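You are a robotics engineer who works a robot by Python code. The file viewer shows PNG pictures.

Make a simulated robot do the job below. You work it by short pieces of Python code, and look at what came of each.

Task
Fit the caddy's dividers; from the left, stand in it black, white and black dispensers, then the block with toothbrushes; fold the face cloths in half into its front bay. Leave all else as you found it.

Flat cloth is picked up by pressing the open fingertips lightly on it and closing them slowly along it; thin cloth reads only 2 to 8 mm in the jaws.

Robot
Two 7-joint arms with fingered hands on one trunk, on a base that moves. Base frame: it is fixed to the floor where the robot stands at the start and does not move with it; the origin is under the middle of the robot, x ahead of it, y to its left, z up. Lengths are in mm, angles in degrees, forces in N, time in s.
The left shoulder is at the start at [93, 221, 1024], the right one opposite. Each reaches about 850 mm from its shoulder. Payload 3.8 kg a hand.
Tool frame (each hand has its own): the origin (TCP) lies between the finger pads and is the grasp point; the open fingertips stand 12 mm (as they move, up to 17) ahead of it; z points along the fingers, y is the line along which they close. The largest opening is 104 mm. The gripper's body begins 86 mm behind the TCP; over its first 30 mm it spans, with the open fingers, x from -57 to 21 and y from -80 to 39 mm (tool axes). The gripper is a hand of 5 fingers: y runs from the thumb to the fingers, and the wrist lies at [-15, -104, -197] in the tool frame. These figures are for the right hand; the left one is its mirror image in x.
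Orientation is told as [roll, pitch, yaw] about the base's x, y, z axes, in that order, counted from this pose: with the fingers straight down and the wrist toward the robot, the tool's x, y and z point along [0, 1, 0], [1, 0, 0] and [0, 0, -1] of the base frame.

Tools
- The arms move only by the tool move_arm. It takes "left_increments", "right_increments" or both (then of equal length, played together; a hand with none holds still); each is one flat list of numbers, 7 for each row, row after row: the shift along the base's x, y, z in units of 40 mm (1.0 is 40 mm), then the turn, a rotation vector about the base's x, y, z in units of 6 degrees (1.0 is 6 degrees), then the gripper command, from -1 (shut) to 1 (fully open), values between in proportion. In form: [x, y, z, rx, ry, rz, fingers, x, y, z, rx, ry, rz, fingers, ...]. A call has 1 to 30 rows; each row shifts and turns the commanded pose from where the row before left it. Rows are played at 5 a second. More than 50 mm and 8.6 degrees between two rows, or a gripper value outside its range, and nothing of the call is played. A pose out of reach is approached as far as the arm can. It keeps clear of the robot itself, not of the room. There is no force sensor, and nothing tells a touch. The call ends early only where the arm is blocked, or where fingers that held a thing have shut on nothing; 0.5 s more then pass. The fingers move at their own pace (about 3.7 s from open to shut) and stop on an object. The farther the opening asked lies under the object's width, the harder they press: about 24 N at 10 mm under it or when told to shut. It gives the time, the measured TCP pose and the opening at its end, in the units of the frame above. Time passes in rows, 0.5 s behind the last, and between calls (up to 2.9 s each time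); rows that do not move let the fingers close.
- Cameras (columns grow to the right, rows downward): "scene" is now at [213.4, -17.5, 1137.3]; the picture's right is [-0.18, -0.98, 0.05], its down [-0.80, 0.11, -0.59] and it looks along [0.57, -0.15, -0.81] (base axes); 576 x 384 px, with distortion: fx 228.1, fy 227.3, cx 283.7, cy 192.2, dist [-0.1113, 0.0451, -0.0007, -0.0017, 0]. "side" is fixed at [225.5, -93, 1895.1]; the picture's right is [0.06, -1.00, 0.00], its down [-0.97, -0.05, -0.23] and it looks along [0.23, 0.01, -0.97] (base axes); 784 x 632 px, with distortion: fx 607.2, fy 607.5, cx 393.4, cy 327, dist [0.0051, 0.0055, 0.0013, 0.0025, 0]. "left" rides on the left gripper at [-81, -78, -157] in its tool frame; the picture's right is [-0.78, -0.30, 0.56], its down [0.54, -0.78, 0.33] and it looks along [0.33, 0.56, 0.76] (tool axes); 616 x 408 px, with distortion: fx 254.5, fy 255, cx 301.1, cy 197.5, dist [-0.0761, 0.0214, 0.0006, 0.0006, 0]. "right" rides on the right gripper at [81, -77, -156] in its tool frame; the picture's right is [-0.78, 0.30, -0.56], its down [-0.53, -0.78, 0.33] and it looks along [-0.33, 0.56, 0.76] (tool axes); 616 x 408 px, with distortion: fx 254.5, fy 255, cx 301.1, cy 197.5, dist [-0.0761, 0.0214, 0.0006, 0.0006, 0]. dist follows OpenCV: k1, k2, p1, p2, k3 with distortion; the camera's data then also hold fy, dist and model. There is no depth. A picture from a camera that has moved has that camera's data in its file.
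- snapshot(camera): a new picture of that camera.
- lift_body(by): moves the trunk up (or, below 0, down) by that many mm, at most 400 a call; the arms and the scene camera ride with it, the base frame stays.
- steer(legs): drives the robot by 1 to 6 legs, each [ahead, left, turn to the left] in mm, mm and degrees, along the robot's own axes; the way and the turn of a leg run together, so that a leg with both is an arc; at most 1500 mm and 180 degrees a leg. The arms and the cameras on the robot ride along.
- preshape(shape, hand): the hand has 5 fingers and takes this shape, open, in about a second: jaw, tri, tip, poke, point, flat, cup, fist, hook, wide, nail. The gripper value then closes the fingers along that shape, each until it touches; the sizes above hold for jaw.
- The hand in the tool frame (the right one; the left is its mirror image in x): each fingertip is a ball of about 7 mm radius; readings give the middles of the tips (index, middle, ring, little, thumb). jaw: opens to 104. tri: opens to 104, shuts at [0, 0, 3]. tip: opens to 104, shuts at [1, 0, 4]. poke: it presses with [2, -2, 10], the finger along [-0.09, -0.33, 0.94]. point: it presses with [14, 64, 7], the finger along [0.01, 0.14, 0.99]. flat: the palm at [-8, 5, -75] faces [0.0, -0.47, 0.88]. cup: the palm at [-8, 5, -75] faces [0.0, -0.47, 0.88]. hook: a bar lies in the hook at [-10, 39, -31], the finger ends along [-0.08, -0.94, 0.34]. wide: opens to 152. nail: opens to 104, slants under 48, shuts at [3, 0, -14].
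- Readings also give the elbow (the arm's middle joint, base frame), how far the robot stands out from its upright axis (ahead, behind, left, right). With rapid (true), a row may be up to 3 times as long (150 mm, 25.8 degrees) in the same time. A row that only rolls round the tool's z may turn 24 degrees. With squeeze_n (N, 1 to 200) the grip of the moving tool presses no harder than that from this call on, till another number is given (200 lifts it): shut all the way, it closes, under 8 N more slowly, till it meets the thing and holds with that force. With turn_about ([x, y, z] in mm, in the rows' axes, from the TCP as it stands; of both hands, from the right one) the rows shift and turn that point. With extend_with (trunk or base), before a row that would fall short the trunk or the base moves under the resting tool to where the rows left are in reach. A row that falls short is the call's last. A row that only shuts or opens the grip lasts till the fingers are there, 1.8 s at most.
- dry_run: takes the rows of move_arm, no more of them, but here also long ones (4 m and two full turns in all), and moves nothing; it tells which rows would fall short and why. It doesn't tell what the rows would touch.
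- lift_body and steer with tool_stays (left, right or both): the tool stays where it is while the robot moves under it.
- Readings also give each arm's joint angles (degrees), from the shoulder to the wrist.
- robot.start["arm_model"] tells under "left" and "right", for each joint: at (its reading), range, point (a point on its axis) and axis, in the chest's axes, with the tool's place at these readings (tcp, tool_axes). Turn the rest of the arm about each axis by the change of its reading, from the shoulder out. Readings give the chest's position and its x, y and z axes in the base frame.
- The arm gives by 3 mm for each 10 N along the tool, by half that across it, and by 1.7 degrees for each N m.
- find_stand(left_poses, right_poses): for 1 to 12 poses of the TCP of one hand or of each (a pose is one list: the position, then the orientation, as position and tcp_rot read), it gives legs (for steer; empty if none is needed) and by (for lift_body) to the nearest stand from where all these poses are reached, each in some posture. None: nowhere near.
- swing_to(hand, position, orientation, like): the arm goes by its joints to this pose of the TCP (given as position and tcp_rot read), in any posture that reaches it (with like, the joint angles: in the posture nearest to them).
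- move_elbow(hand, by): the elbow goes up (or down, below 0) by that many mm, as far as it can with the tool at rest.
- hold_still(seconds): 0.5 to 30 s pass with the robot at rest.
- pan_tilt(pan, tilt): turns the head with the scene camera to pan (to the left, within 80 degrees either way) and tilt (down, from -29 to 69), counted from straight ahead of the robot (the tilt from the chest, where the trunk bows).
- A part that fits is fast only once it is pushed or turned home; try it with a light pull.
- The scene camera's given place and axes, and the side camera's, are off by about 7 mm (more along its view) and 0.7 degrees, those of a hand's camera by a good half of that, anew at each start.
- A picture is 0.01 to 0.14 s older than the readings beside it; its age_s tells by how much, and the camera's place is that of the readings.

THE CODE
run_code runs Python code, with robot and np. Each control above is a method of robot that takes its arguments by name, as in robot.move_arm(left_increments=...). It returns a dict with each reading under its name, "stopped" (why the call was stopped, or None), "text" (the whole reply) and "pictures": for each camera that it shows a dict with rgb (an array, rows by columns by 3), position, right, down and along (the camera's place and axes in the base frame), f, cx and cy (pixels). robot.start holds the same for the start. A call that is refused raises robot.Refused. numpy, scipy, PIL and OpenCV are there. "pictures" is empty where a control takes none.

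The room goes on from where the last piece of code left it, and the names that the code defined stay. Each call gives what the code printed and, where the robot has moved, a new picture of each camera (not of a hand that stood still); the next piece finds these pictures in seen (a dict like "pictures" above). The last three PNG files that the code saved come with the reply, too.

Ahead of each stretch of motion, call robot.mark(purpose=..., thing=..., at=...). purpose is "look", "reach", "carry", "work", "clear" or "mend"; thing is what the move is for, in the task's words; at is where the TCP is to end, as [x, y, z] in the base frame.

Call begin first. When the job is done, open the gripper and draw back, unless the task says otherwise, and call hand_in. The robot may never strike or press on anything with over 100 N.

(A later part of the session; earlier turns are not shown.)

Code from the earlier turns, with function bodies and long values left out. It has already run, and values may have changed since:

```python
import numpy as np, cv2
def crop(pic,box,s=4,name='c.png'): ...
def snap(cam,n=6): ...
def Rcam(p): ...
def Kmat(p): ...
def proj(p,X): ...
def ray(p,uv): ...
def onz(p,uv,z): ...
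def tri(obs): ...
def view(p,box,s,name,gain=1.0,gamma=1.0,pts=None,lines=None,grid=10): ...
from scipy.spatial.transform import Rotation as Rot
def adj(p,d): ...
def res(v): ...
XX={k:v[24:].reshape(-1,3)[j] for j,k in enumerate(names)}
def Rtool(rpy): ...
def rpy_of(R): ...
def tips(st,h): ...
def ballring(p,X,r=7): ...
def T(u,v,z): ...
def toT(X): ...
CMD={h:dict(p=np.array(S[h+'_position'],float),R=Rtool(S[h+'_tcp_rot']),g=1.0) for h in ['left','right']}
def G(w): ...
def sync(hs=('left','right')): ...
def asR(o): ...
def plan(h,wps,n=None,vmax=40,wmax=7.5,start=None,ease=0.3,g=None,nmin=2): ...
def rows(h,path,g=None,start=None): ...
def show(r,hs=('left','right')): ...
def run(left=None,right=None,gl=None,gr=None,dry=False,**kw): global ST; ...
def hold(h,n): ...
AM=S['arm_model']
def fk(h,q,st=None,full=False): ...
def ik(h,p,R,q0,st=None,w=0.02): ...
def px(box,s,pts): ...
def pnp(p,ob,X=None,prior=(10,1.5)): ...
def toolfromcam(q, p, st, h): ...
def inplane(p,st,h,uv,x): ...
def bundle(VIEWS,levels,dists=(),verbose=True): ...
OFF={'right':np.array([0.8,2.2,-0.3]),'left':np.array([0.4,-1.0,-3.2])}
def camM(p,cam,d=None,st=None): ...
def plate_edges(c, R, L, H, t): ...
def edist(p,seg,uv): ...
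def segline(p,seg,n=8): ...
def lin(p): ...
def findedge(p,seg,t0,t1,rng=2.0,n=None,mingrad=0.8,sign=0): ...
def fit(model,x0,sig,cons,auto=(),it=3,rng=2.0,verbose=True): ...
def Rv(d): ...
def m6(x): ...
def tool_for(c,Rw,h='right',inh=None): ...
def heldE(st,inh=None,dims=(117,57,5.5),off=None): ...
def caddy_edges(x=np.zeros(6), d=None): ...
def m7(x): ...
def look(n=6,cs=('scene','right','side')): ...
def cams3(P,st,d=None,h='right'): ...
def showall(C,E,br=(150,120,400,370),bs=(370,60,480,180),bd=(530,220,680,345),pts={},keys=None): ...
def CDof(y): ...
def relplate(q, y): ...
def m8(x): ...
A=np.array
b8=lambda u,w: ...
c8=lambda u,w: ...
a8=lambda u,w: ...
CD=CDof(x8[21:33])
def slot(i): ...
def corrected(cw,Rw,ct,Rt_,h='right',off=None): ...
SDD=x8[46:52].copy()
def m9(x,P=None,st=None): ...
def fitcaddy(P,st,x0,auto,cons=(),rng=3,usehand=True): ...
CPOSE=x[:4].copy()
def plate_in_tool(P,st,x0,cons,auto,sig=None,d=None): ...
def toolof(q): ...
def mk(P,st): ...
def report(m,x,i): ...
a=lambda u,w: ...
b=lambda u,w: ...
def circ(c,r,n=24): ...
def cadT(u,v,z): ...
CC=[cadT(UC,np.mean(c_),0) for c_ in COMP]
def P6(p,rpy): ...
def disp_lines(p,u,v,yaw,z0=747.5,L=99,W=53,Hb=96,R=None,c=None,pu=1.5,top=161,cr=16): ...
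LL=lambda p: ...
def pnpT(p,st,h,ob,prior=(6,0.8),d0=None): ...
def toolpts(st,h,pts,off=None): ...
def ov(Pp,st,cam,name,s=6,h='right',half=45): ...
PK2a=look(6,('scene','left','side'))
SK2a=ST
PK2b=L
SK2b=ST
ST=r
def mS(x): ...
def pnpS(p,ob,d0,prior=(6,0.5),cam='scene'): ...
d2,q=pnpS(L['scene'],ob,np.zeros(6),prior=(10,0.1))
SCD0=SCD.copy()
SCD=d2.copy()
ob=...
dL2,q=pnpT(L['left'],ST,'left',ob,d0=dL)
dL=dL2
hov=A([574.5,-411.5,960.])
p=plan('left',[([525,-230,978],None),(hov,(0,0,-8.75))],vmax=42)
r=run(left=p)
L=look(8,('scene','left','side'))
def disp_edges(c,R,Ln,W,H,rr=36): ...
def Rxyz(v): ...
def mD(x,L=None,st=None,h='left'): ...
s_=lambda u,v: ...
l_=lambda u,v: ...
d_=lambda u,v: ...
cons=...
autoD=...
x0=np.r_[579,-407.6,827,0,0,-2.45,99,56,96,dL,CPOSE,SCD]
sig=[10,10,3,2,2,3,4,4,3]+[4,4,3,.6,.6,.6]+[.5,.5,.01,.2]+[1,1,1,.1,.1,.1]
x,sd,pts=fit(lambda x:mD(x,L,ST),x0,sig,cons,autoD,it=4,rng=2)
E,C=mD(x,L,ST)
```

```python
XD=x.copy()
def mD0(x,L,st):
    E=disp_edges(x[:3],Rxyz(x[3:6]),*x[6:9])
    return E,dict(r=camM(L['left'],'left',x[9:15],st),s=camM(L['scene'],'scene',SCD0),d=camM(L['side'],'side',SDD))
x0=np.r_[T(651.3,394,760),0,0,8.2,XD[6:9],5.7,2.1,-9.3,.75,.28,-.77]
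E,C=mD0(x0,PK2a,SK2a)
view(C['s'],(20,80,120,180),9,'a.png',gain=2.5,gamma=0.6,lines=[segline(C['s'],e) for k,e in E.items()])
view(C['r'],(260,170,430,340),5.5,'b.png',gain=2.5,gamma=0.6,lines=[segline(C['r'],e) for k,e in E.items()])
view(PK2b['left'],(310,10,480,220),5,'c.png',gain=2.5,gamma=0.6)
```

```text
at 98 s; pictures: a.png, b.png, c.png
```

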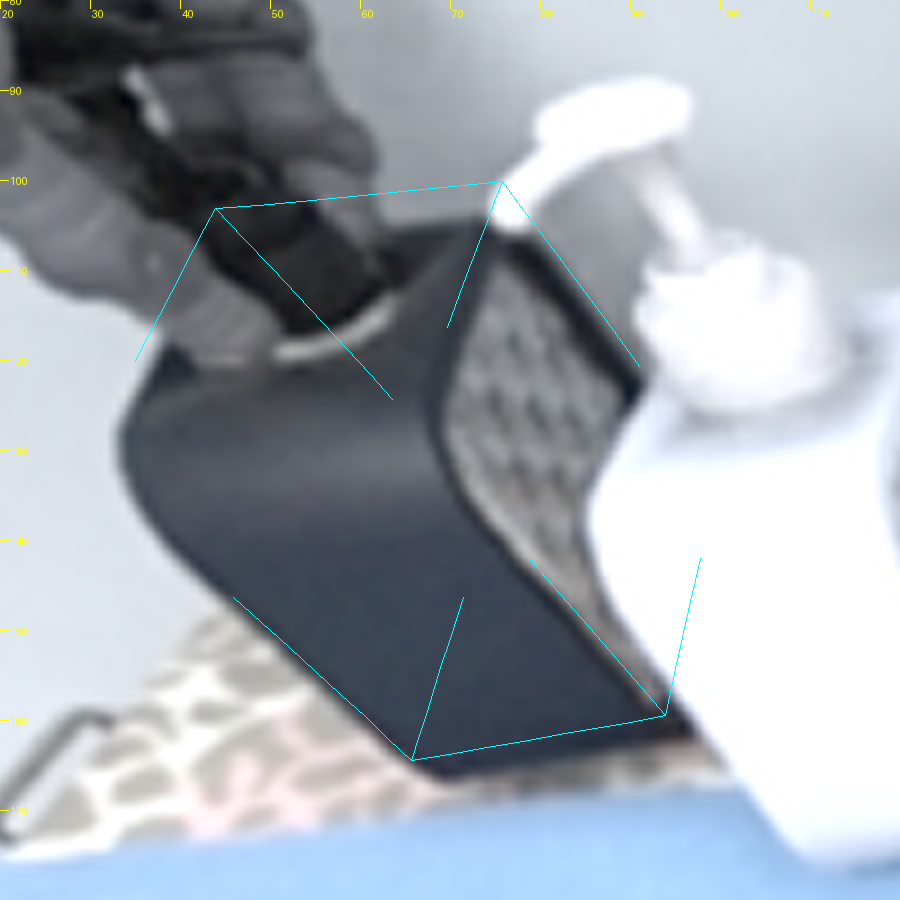

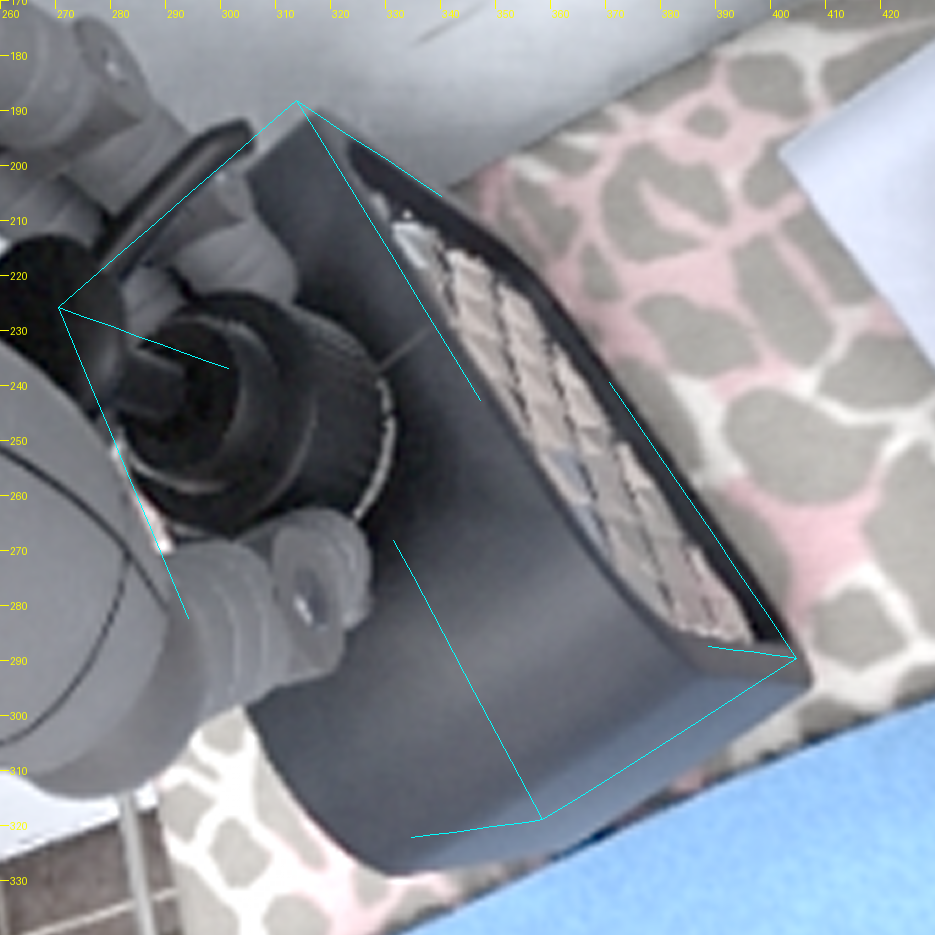

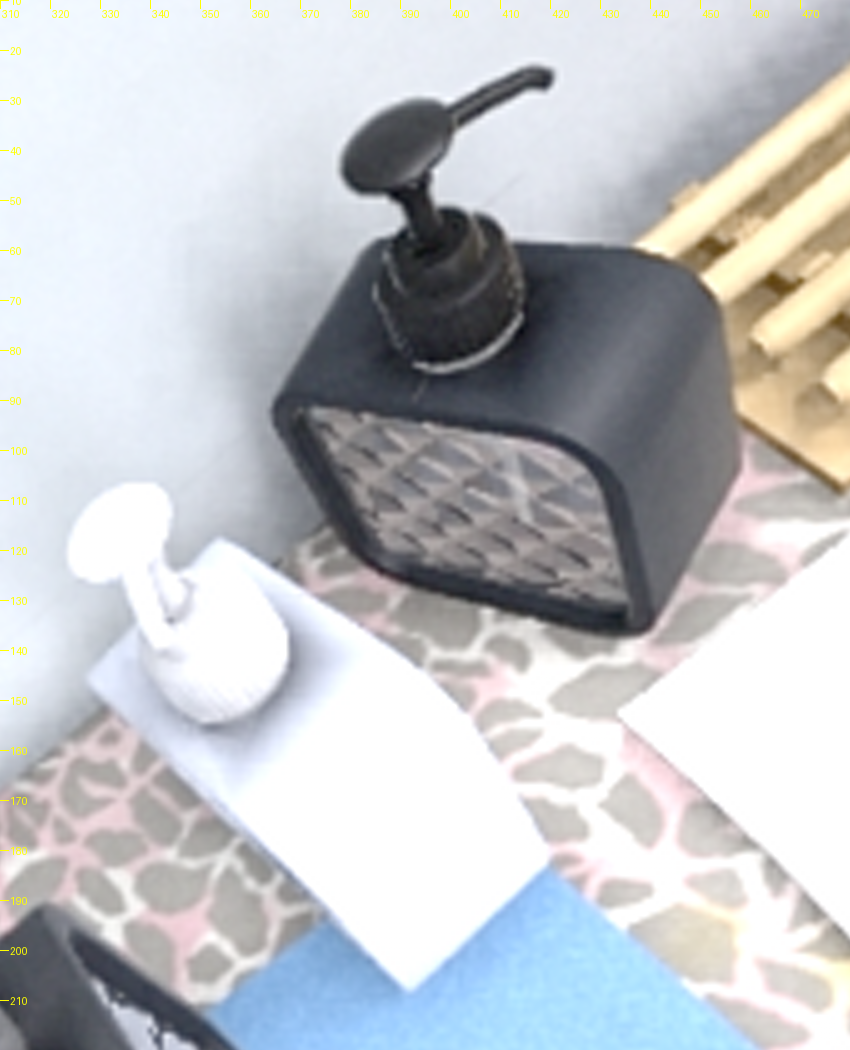

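```python
def corr(h,cw,Rw,ct,Rt_):
    """tool pose so that the held thing goes from (cw,Rw) to (ct,Rt_)"""
    D=Rt_@Rw.T; off=OFF[h]
    return (ct+D@(CMD[h]['p']+off-cw)-off, D@CMD[h]['R'])
dL=XD[9:15].copy(); OFF['left']=A(dL[:3]); SCD=XD[19:25].copy()
cw=XD[:3]; Rw=Rxyz(XD[3:6])
p1,R1=corr('left',cw,Rw,A([579.1,-407.6,cw[2]-19]),Rxyz([0.1,0.4,-2.45]))
print(p1,rpy_of(R1))
p=plan('left',[(p1+[0,0,12],R1),(p1,R1)],vmax=9)
print(len(p))
r=run(left=p)
L=look(8,('scene','left','side'))
x0=XD.copy(); x0[:6]=[579.1,-407.6,cw[2]-19,0.1,0.4,-2.45]
E,C=mD(x0,L,ST)
view(C['s'],(220,50,380,210),6,'a.png',gain=2.2,gamma=0.7,lines=[segline(C['s'],e) for k,e in E.items() if 'rib' not in k])
view(C['r'],(250,100,550,400),3.5,'b.png',gain=2.2,gamma=0.7,lines=[segline(C['r'],e) for k,e in E.items()])
```

```text
[ 577.4 -401.7  941.1] [ -0.3  -0.8 -10.2]
4
t 99.6 stopped None base [13.3, -320.8, 0.4] chest [70.3, -323.2, 1036.3]
left [577.0, -402.1, 941.3] [0.0, -0.8, -10.2] w 20.7 err [-0.4 -0.4  0.2] q [109.5, 13.3, -74.4, 94.0, 58.2, -91.5, 65.6] elb [396.8, -61.0, 1045.1]
at 100 s; pictures: scene, left, side, a.png, b.png
```

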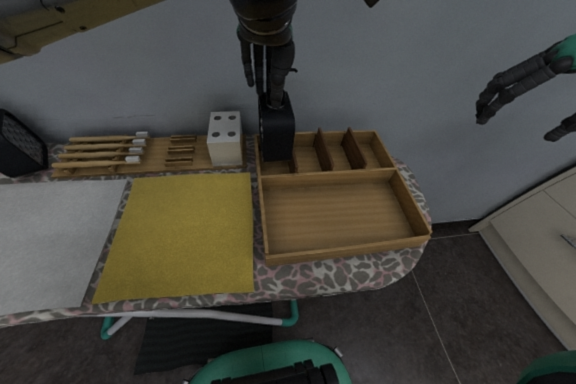

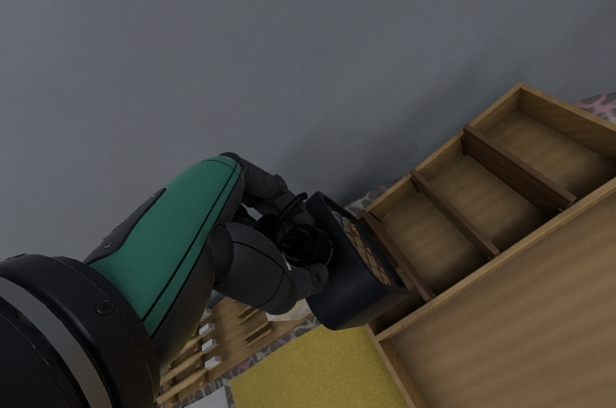

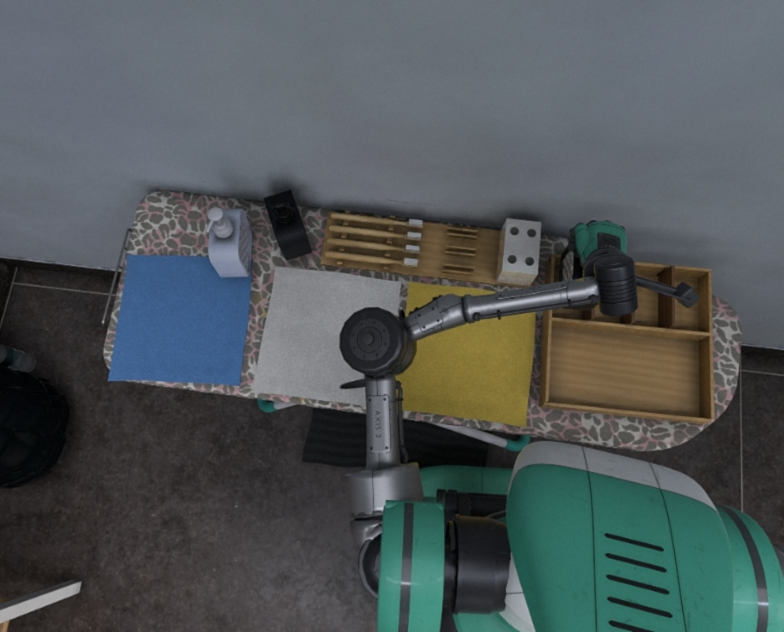

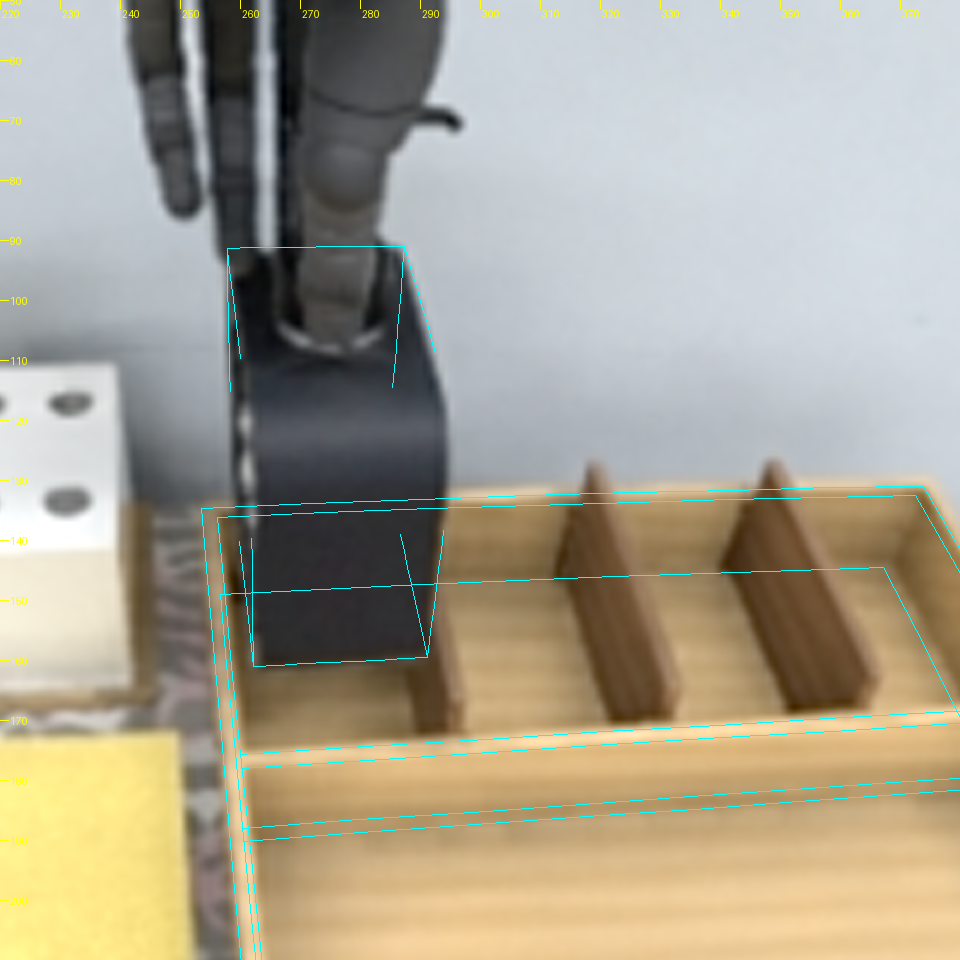

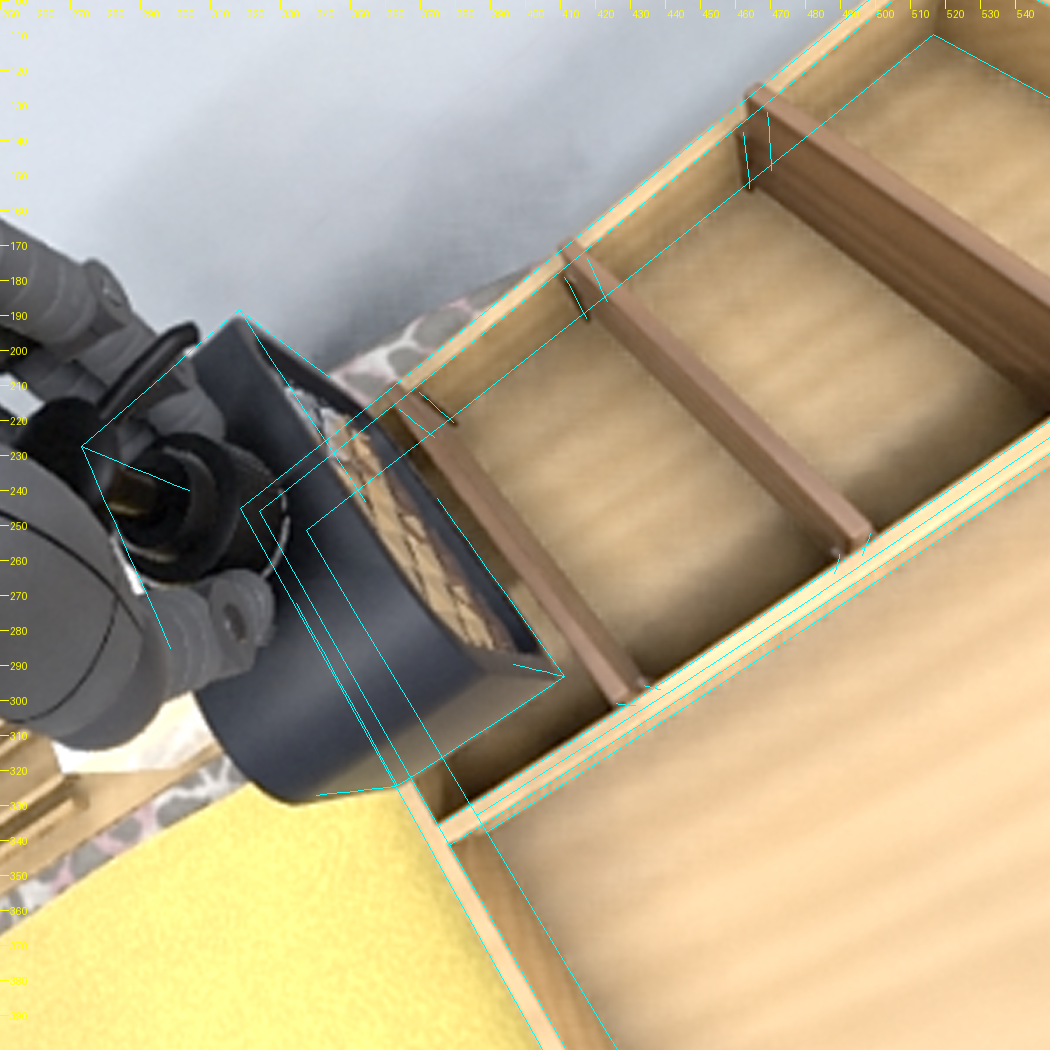

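```python
tg=CMD['left']['p'].copy(); tg[2]=885.5
p=plan('left',[(tg,None)],vmax=13)
print(len(p))
r=run(left=p)
L=look(6,('scene','left','side'))
x0[2]=XD[2]-(960.4-r['left_position'][2])
E,C=mD(x0,L,ST)
view(C['s'],(220,50,380,210),6,'a.png',gain=2.2,gamma=0.7,lines=[segline(C['s'],e) for k,e in E.items() if 'rib' not in k])
view(C['r'],(250,100,550,400),3.5,'b.png',gain=2.2,gamma=0.7)
```

```text
7
t 101.4 stopped None base [13.3, -320.8, 0.4] chest [70.0, -323.4, 1036.3]
left [576.8, -402.3, 887.3] [0.0, -0.9, -10.1] w 20.8 err [-0.6 -0.6  1.8] q [105.1, 14.9, -78.7, 96.8, 53.8, -87.5, 68.6] elb [397.0, -54.0, 1020.9]
at 101 s; pictures: scene, left, side, a.png, b.png
```

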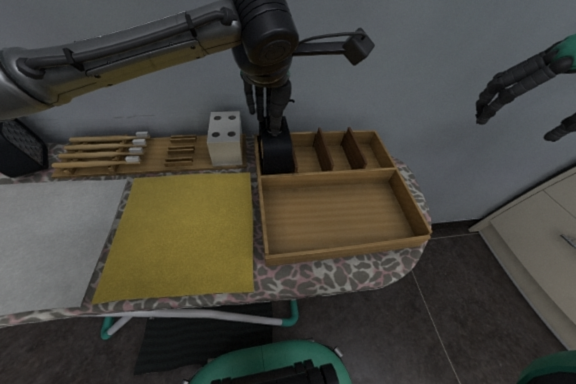

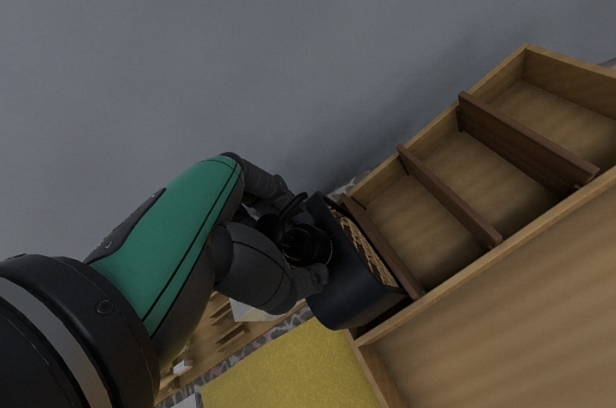

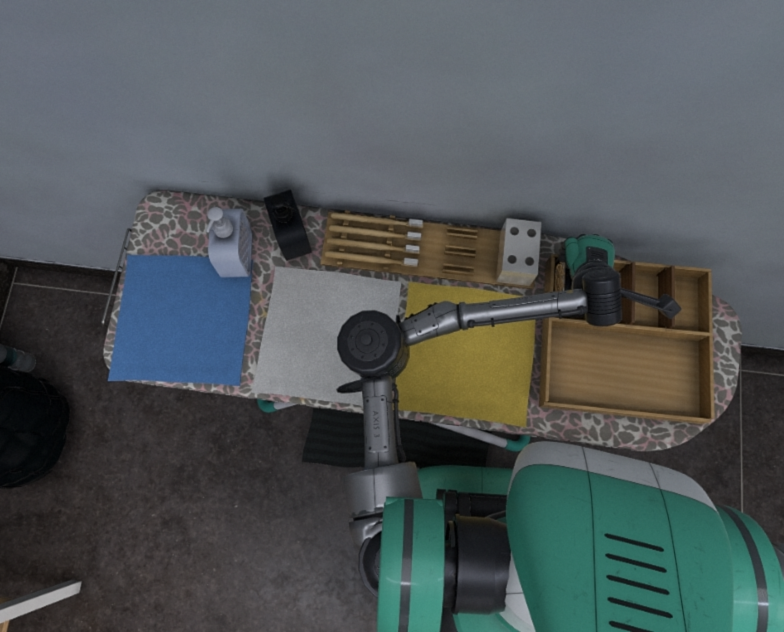

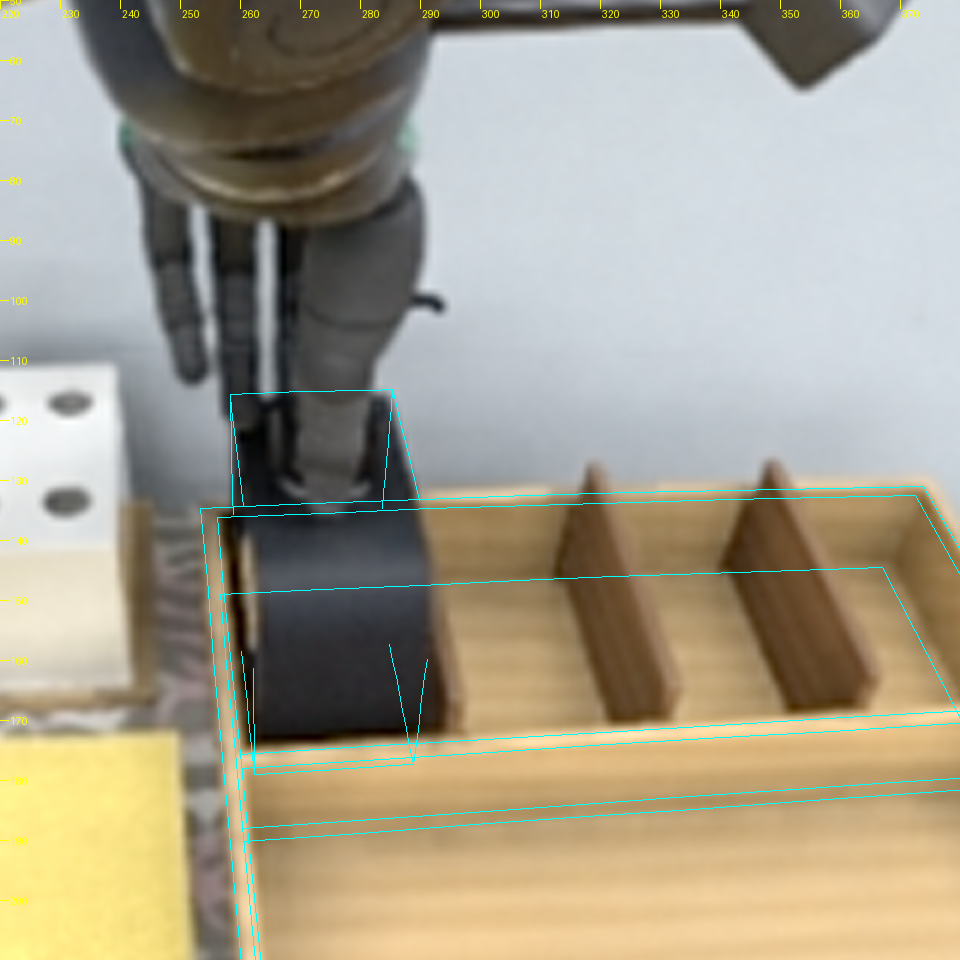

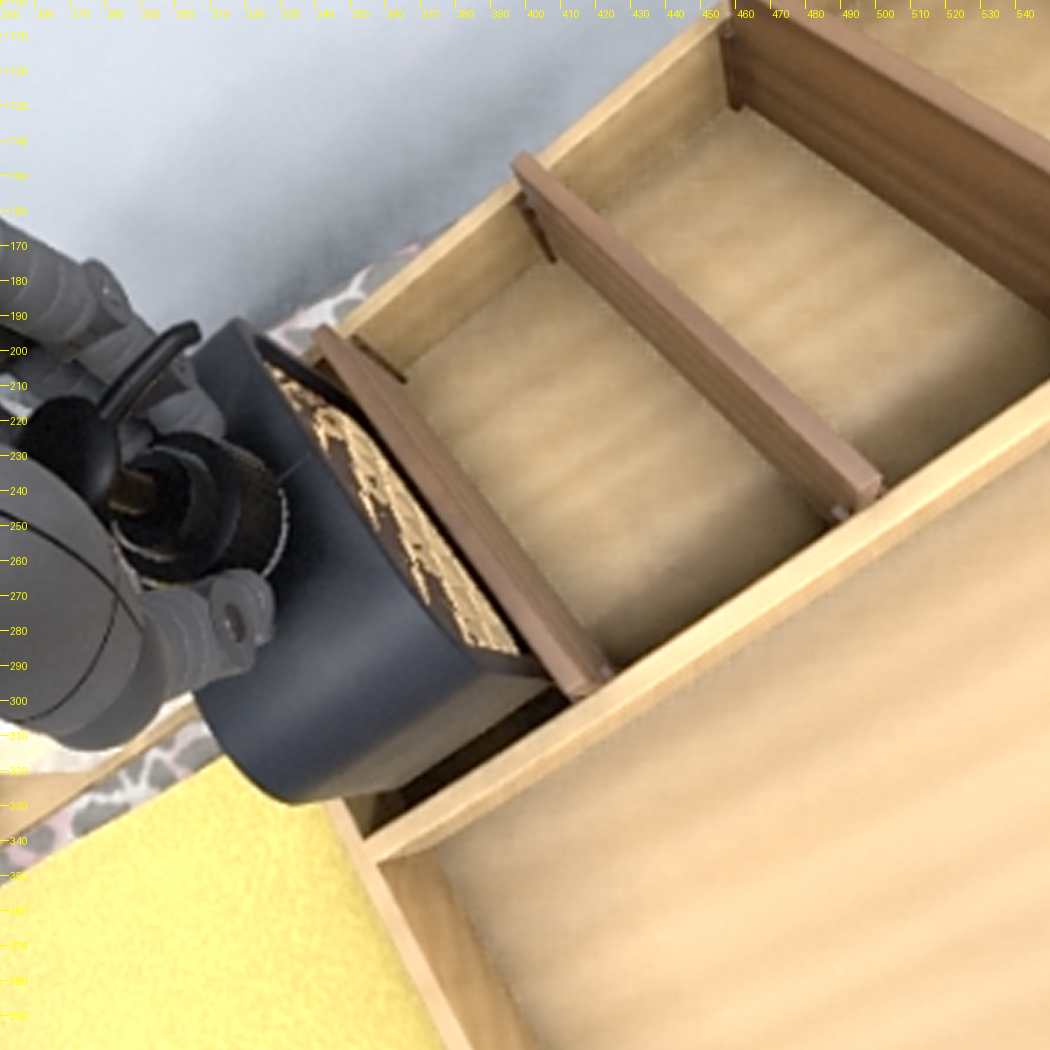

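```python
print(AM['left']['range'])
q0=A(ST['left_joint angles'])
for nm,pos,yaws in (('W pick',T(623.9,281.6,880)-A([5,0,0]),(17,10)),('W place',A([589,-477,887.]),(10,3)),('W hov',A([589,-477,960.]),(10,)),('K1 pick',T(663.3,177,880)-A([5,0,0]),(22,10,0)),('K1 place',A([571,-545,887.]),(-2,-14,-24))):
    for yw in yaws:
        q,e=ik('left',pos,Rtool((0,0,yw)),q0 if 'pick' not in nm else A([97,61,-69,86,68,-68,27.]))
        print(nm,np.round(pos),yw,np.round(q).tolist(),round(e,1),np.round(fk('left',q,full=True)[2][3]))
# white and K1 details from earlier hand-camera views
cA=camM(PK2a['left'],'left',[5.7,2.1,-9.3,.75,.28,-.77],SK2a); cB=camM(PK2b['left'],'left',[5.7,2.1,-9.3,.75,.28,-.77],SK2b)
view(cA,(390,10,616,360),3,'a.png',gain=1.8,gamma=0.8)
view(cB,(310,10,480,220),5,'b.png',gain=1.6,gamma=0.9)
view(camM(L['side'],'side',SDD),(190,175,330,290),8,'c.png',gain=1.5,gamma=0.8)
```

```text
[[-66.0, 170.0], [-23.0, 147.0], [-147.0, 147.0], [2.0, 144.0], [-164.0, 164.0], [-115.0, 115.0], [-172.0, 172.0]]
W pick [635. 243. 880.] 17 [96.0, 74.0, -67.0, 71.0, 75.0, -65.0, 13.0] 0.0 [ 212.  172. 1017.]
W pick [635. 243. 880.] 10 [96.0, 74.0, -65.0, 69.0, 80.0, -65.0, 3.0] 0.0 [ 213.  171. 1016.]
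W place [ 589. -477.  887.] 10 [108.0, -7.0, -81.0, 72.0, 51.0, -97.0, 84.0] 0.0 [ 393. -168. 1034.]
W place [ 589. -477.  887.] 3 [108.0, -5.0, -81.0, 75.0, 51.0, -93.0, 79.0] 0.0 [ 396. -154. 1033.]
W hov [ 589. -477.  960.] 10 [115.0, -9.0, -76.0, 67.0, 55.0, -100.0, 79.0] 0.0 [ 387. -177. 1073.]
K1 pick [668. 136. 880.] 22 [98.0, 67.0, -69.0, 82.0, 63.0, -71.0, 37.0] 0.0 [ 246.  156. 1013.]
K1 pick [668. 136. 880.] 10 [97.0, 68.0, -68.0, 80.0, 71.0, -67.0, 21.0] 0.0 [ 241.  159. 1012.]
K1 pick [668. 136. 880.] 0 [96.0, 68.0, -66.0, 76.0, 78.0, -66.0, 7.0] 0.0 [ 241.  159. 1011.]
K1 place [ 571. -545.  887.] -2 [109.0, -17.0, -81.0, 63.0, 52.0, -89.0, 75.0] 0.0 [ 379. -213. 1037.]
K1 place [ 571. -545.  887.] -14 [108.0, -12.0, -80.0, 68.0, 53.0, -83.0, 65.0] 0.0 [ 387. -192. 1033.]
K1 place [ 571. -545.  887.] -24 [107.0, -9.0, -79.0, 70.0, 56.0, -78.0, 55.0] 0.0 [ 391. -177. 1029.]
at 101 s; pictures: a.png, b.png, c.png
```

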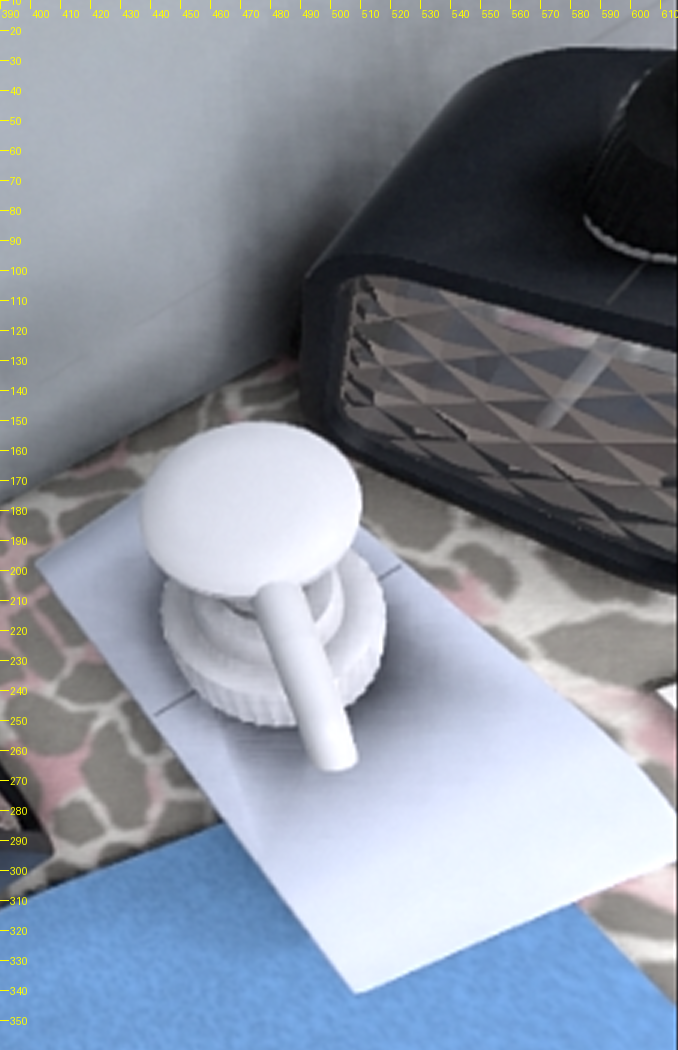

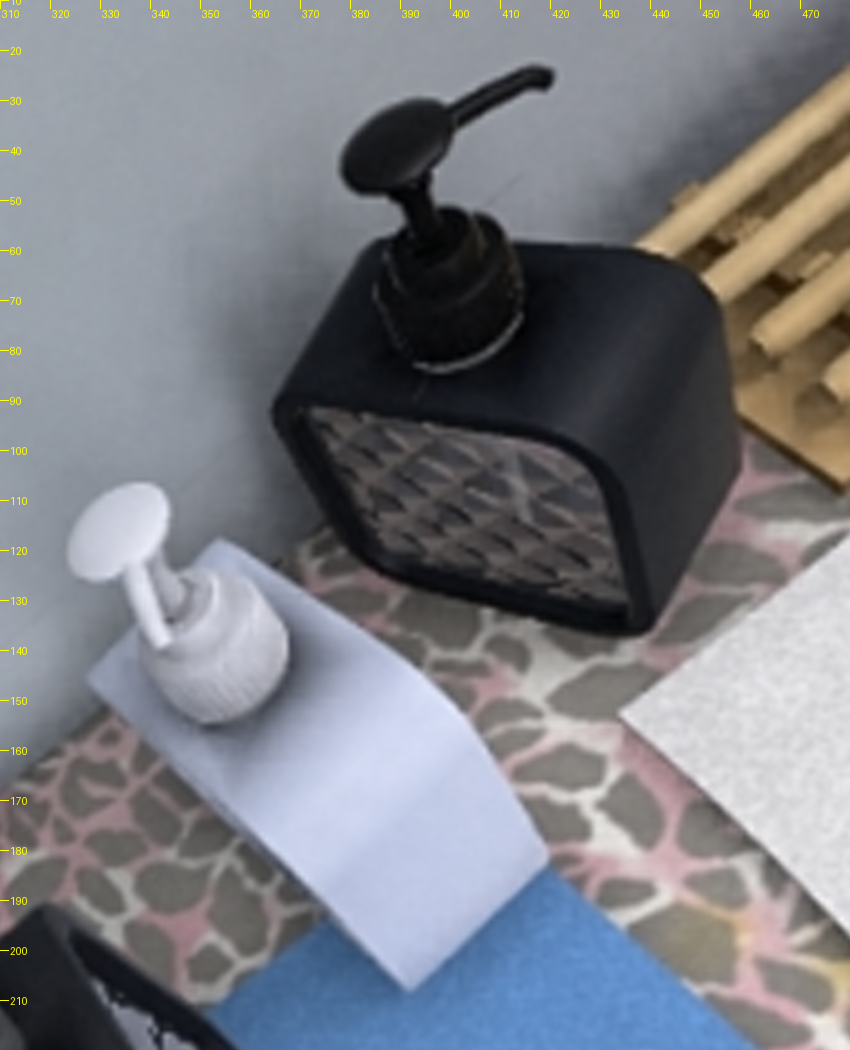

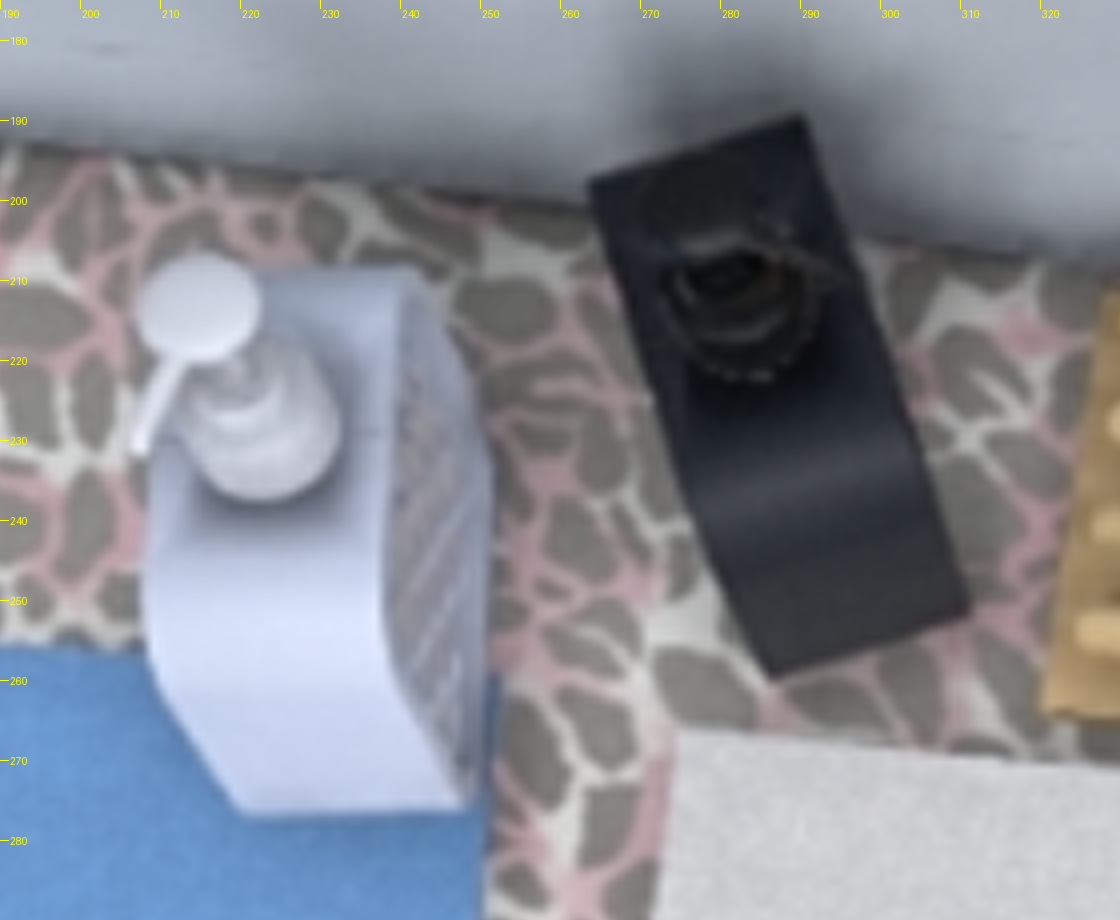

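```python
oa=px((390,10),3,{'wh':(252,508),'wn':(338,765),'wbl':(35,563),'wfl':(357,993),'kbl':(303,275)})
obb=px((310,10),5,{'wh':(119,531),'wn':(163,643),'wbl':(87,679),'wbr':(220,539),'wfl':(410,992),'wfr':(551,861),'kh':(398,146),'kn':(546,78),'kbl':(273,408),'Wbl':(618,714)})
oc=px((190,175),8,{'wh':(199,307),'wn':(140,450),'wbr':(418,267),'wfl':(238,815),'wfr':(473,808),'kbl':(586,180),'kbr':(804,113),'kfl':(771,681),'kfr':(973,613),'Wbl':(673,729),'kn':(838,283)})
cD=camM(L['side'],'side',SDD)
for k in obb:
    o=[(c,d[k]) for c,d in ((cA,oa),(cB,obb),(cD,oc)) if k in d]
    if len(o)>1:
        X,e=tri(o); print(k,np.round(toT(X),1),np.round(e,1).tolist())
print('K1 head',toT(onz(cB,obb['kh'],911)),'nozzle',toT(onz(cB,obb['kn'],906)))
print(toT(XX['W_bl']))
for k,z in (('kbl',843),('kbr',843),('kfl',757),('kfr',757)): print(k,toT(onz(cD,oc[k],z)))
```

```text
wh [623.5 281.4 912.4] [[-2.6, 0.3], [0.1, -0.8], [0.1, 0.5]]
wn [590.3 289.2 910.6] [[-1.7, -0.8], [0.4, -0.5], [-0.2, 0.3]]
wbl [662.4 315.1 838.3] [[-0.7, 0.4], [0.3, -0.3]]
wbr [671.4 260.9 835.9] [[0.3, 0.0], [-0.1, -0.2]]
wfl [551.1 299.1 773.9] [[-1.2, 0.0], [0.9, -0.3], [-0.3, -0.1]]
wfr [564.6 247.1 757.8] [[0.3, 0.2], [-0.1, -0.2]]
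kn [651.4 147.  901.4] [[0.2, 0.0], [-0.1, -0.1]]
kbl [698.7 225.5 834.4] [[1.4, -0.6], [-0.4, 0.6], [0.1, -0.2]]
Wbl [593.4 203.8 749. ] [[0.3, 0.1], [-0.1, -0.2]]
K1 head [657.1 180.4 911. ] nozzle [646.5 149.9 906. ]
[592.2 203.5 749.1]
kbl [694.5 223.  843. ]
kbr [717.5 174.9 843. ]
kfl [605.6 179.5 757. ]
kfr [629.2 132.6 757. ]
at 101 s; pictures: none, as the robot has not moved
```

```python
p0=CMD['left']['p'].copy()
robot.mark(purpose='clear',thing='black dispenser',at=[float(p0[0]),float(p0[1]),965.])
up=plan('left',[(p0+[0,0,80],None)],vmax=30)
r=run(left=hold('left',2)+up,gl=G(58)); print(r['left_fingertips'])
view(snap('scene',4),(220,50,380,210),6,'a.png',gain=2.2,gamma=0.7)
```

```text
t 104.2 stopped None base [13.3, -320.8, 0.4] chest [70.1, -323.3, 1036.5]
left [577.2, -402.0, 965.5] [0.0, -0.8, -10.2] w 57.7 err [-0.2 -0.3  0. ] q [111.9, 12.5, -73.0, 92.1, 60.4, -92.9, 64.2] elb [397.0, -64.9, 1058.8]
[[-5.5, 36.7, 3.4], [10.7, 36.3, 3.8], [26.8, 36.0, 1.5], [41.4, 37.8, -11.7], [0.3, -38.0, 1.7]]
at 104 s; pictures: scene, left, side, a.png
```

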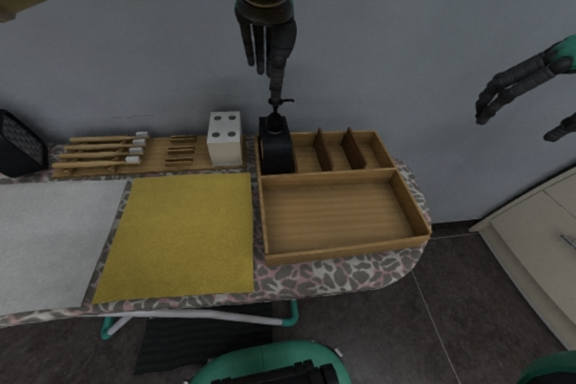

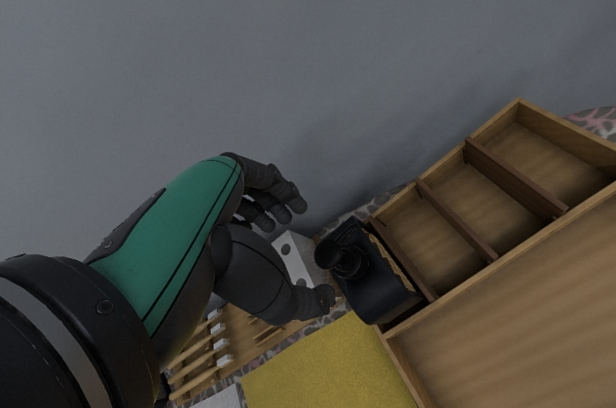

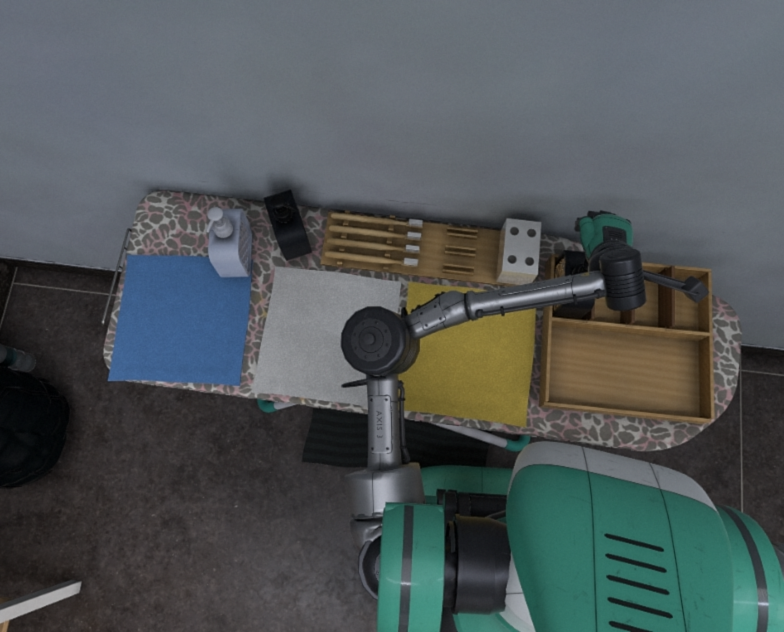

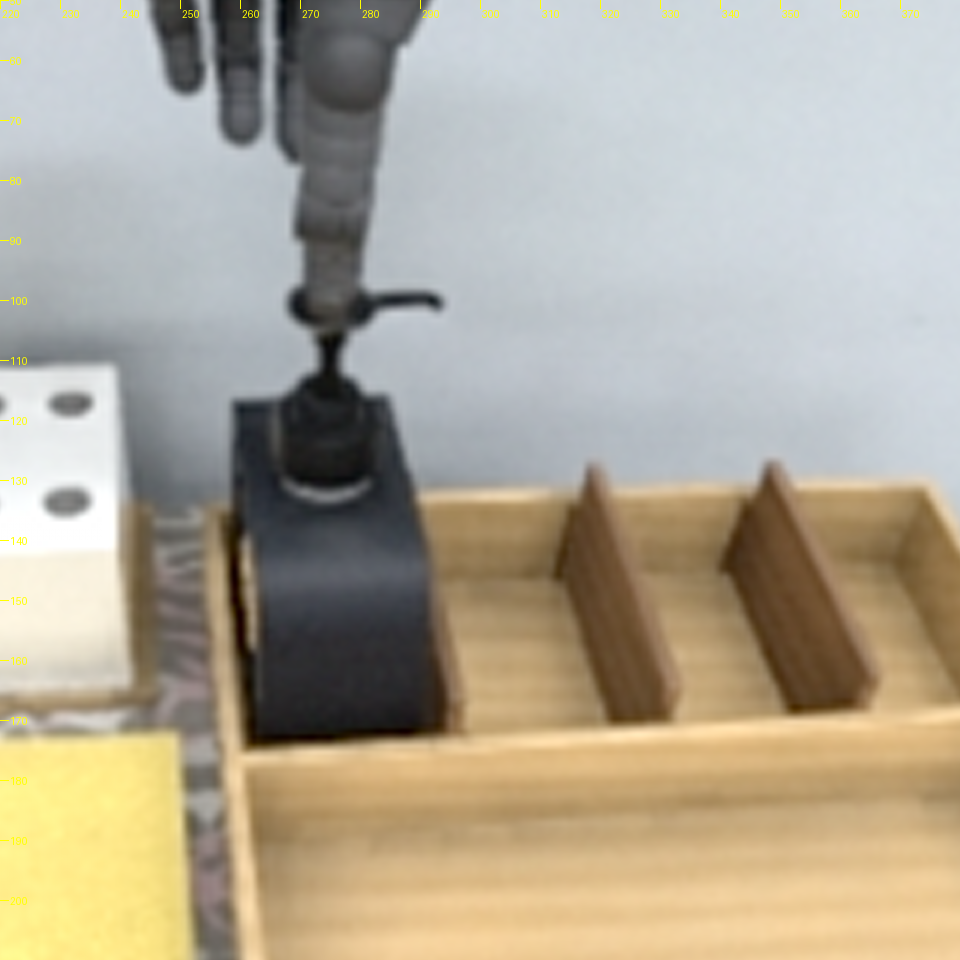

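```python
PK2e=look(6,('scene','left','side')); SK2e=ST
gW=T(623.5,282.4,0)+Rtool((0,0,14.9))@A([-2.5,0,0])-A([6,-0.6,0]); gW[2]=880.5
robot.mark(purpose='reach',thing='white dispenser',at=[float(x) for x in gW])
hov=gW+A([0,0,66])
p=plan('left',[([585,-250,980],None),([610,140,985],None),(gW+[0,-3,85],(0,0,14.9)),(hov,None)],vmax=45)
print(len(p),gW); run(left=p,dry=True)
r=run(left=p)
L=look(8,('scene','left','side'))
view(L['left'],(230,130,480,380),4,'a.png',gain=1.8,gamma=0.8)
view(L['side'],(150,150,300,300),6,'b.png',gain=1.8,gamma=0.8)
```

```text
24 [634.2 242.  880.5]
every row is in reach
left fingertips at the last pose, as now bent (base frame): [[670.0, 245.0, 943.0], [666.0, 262.0, 943.0], [662.0, 277.0, 946.0], [660.0, 292.0, 959.0], [597.0, 232.0, 944.0]]
t 109.3 stopped None base [13.3, -320.8, 0.4] chest [70.6, -322.9, 1035.6]
left [634.5, 242.1, 946.6] [-0.2, -0.1, 14.7] w 57.7 err [0.3 0.1 0.1] q [102.0, 71.0, -60.7, 67.1, 73.5, -74.9, 7.8] elb [227.0, 166.0, 1027.9]
at 109 s; pictures: scene, left, side, a.png, b.png
```

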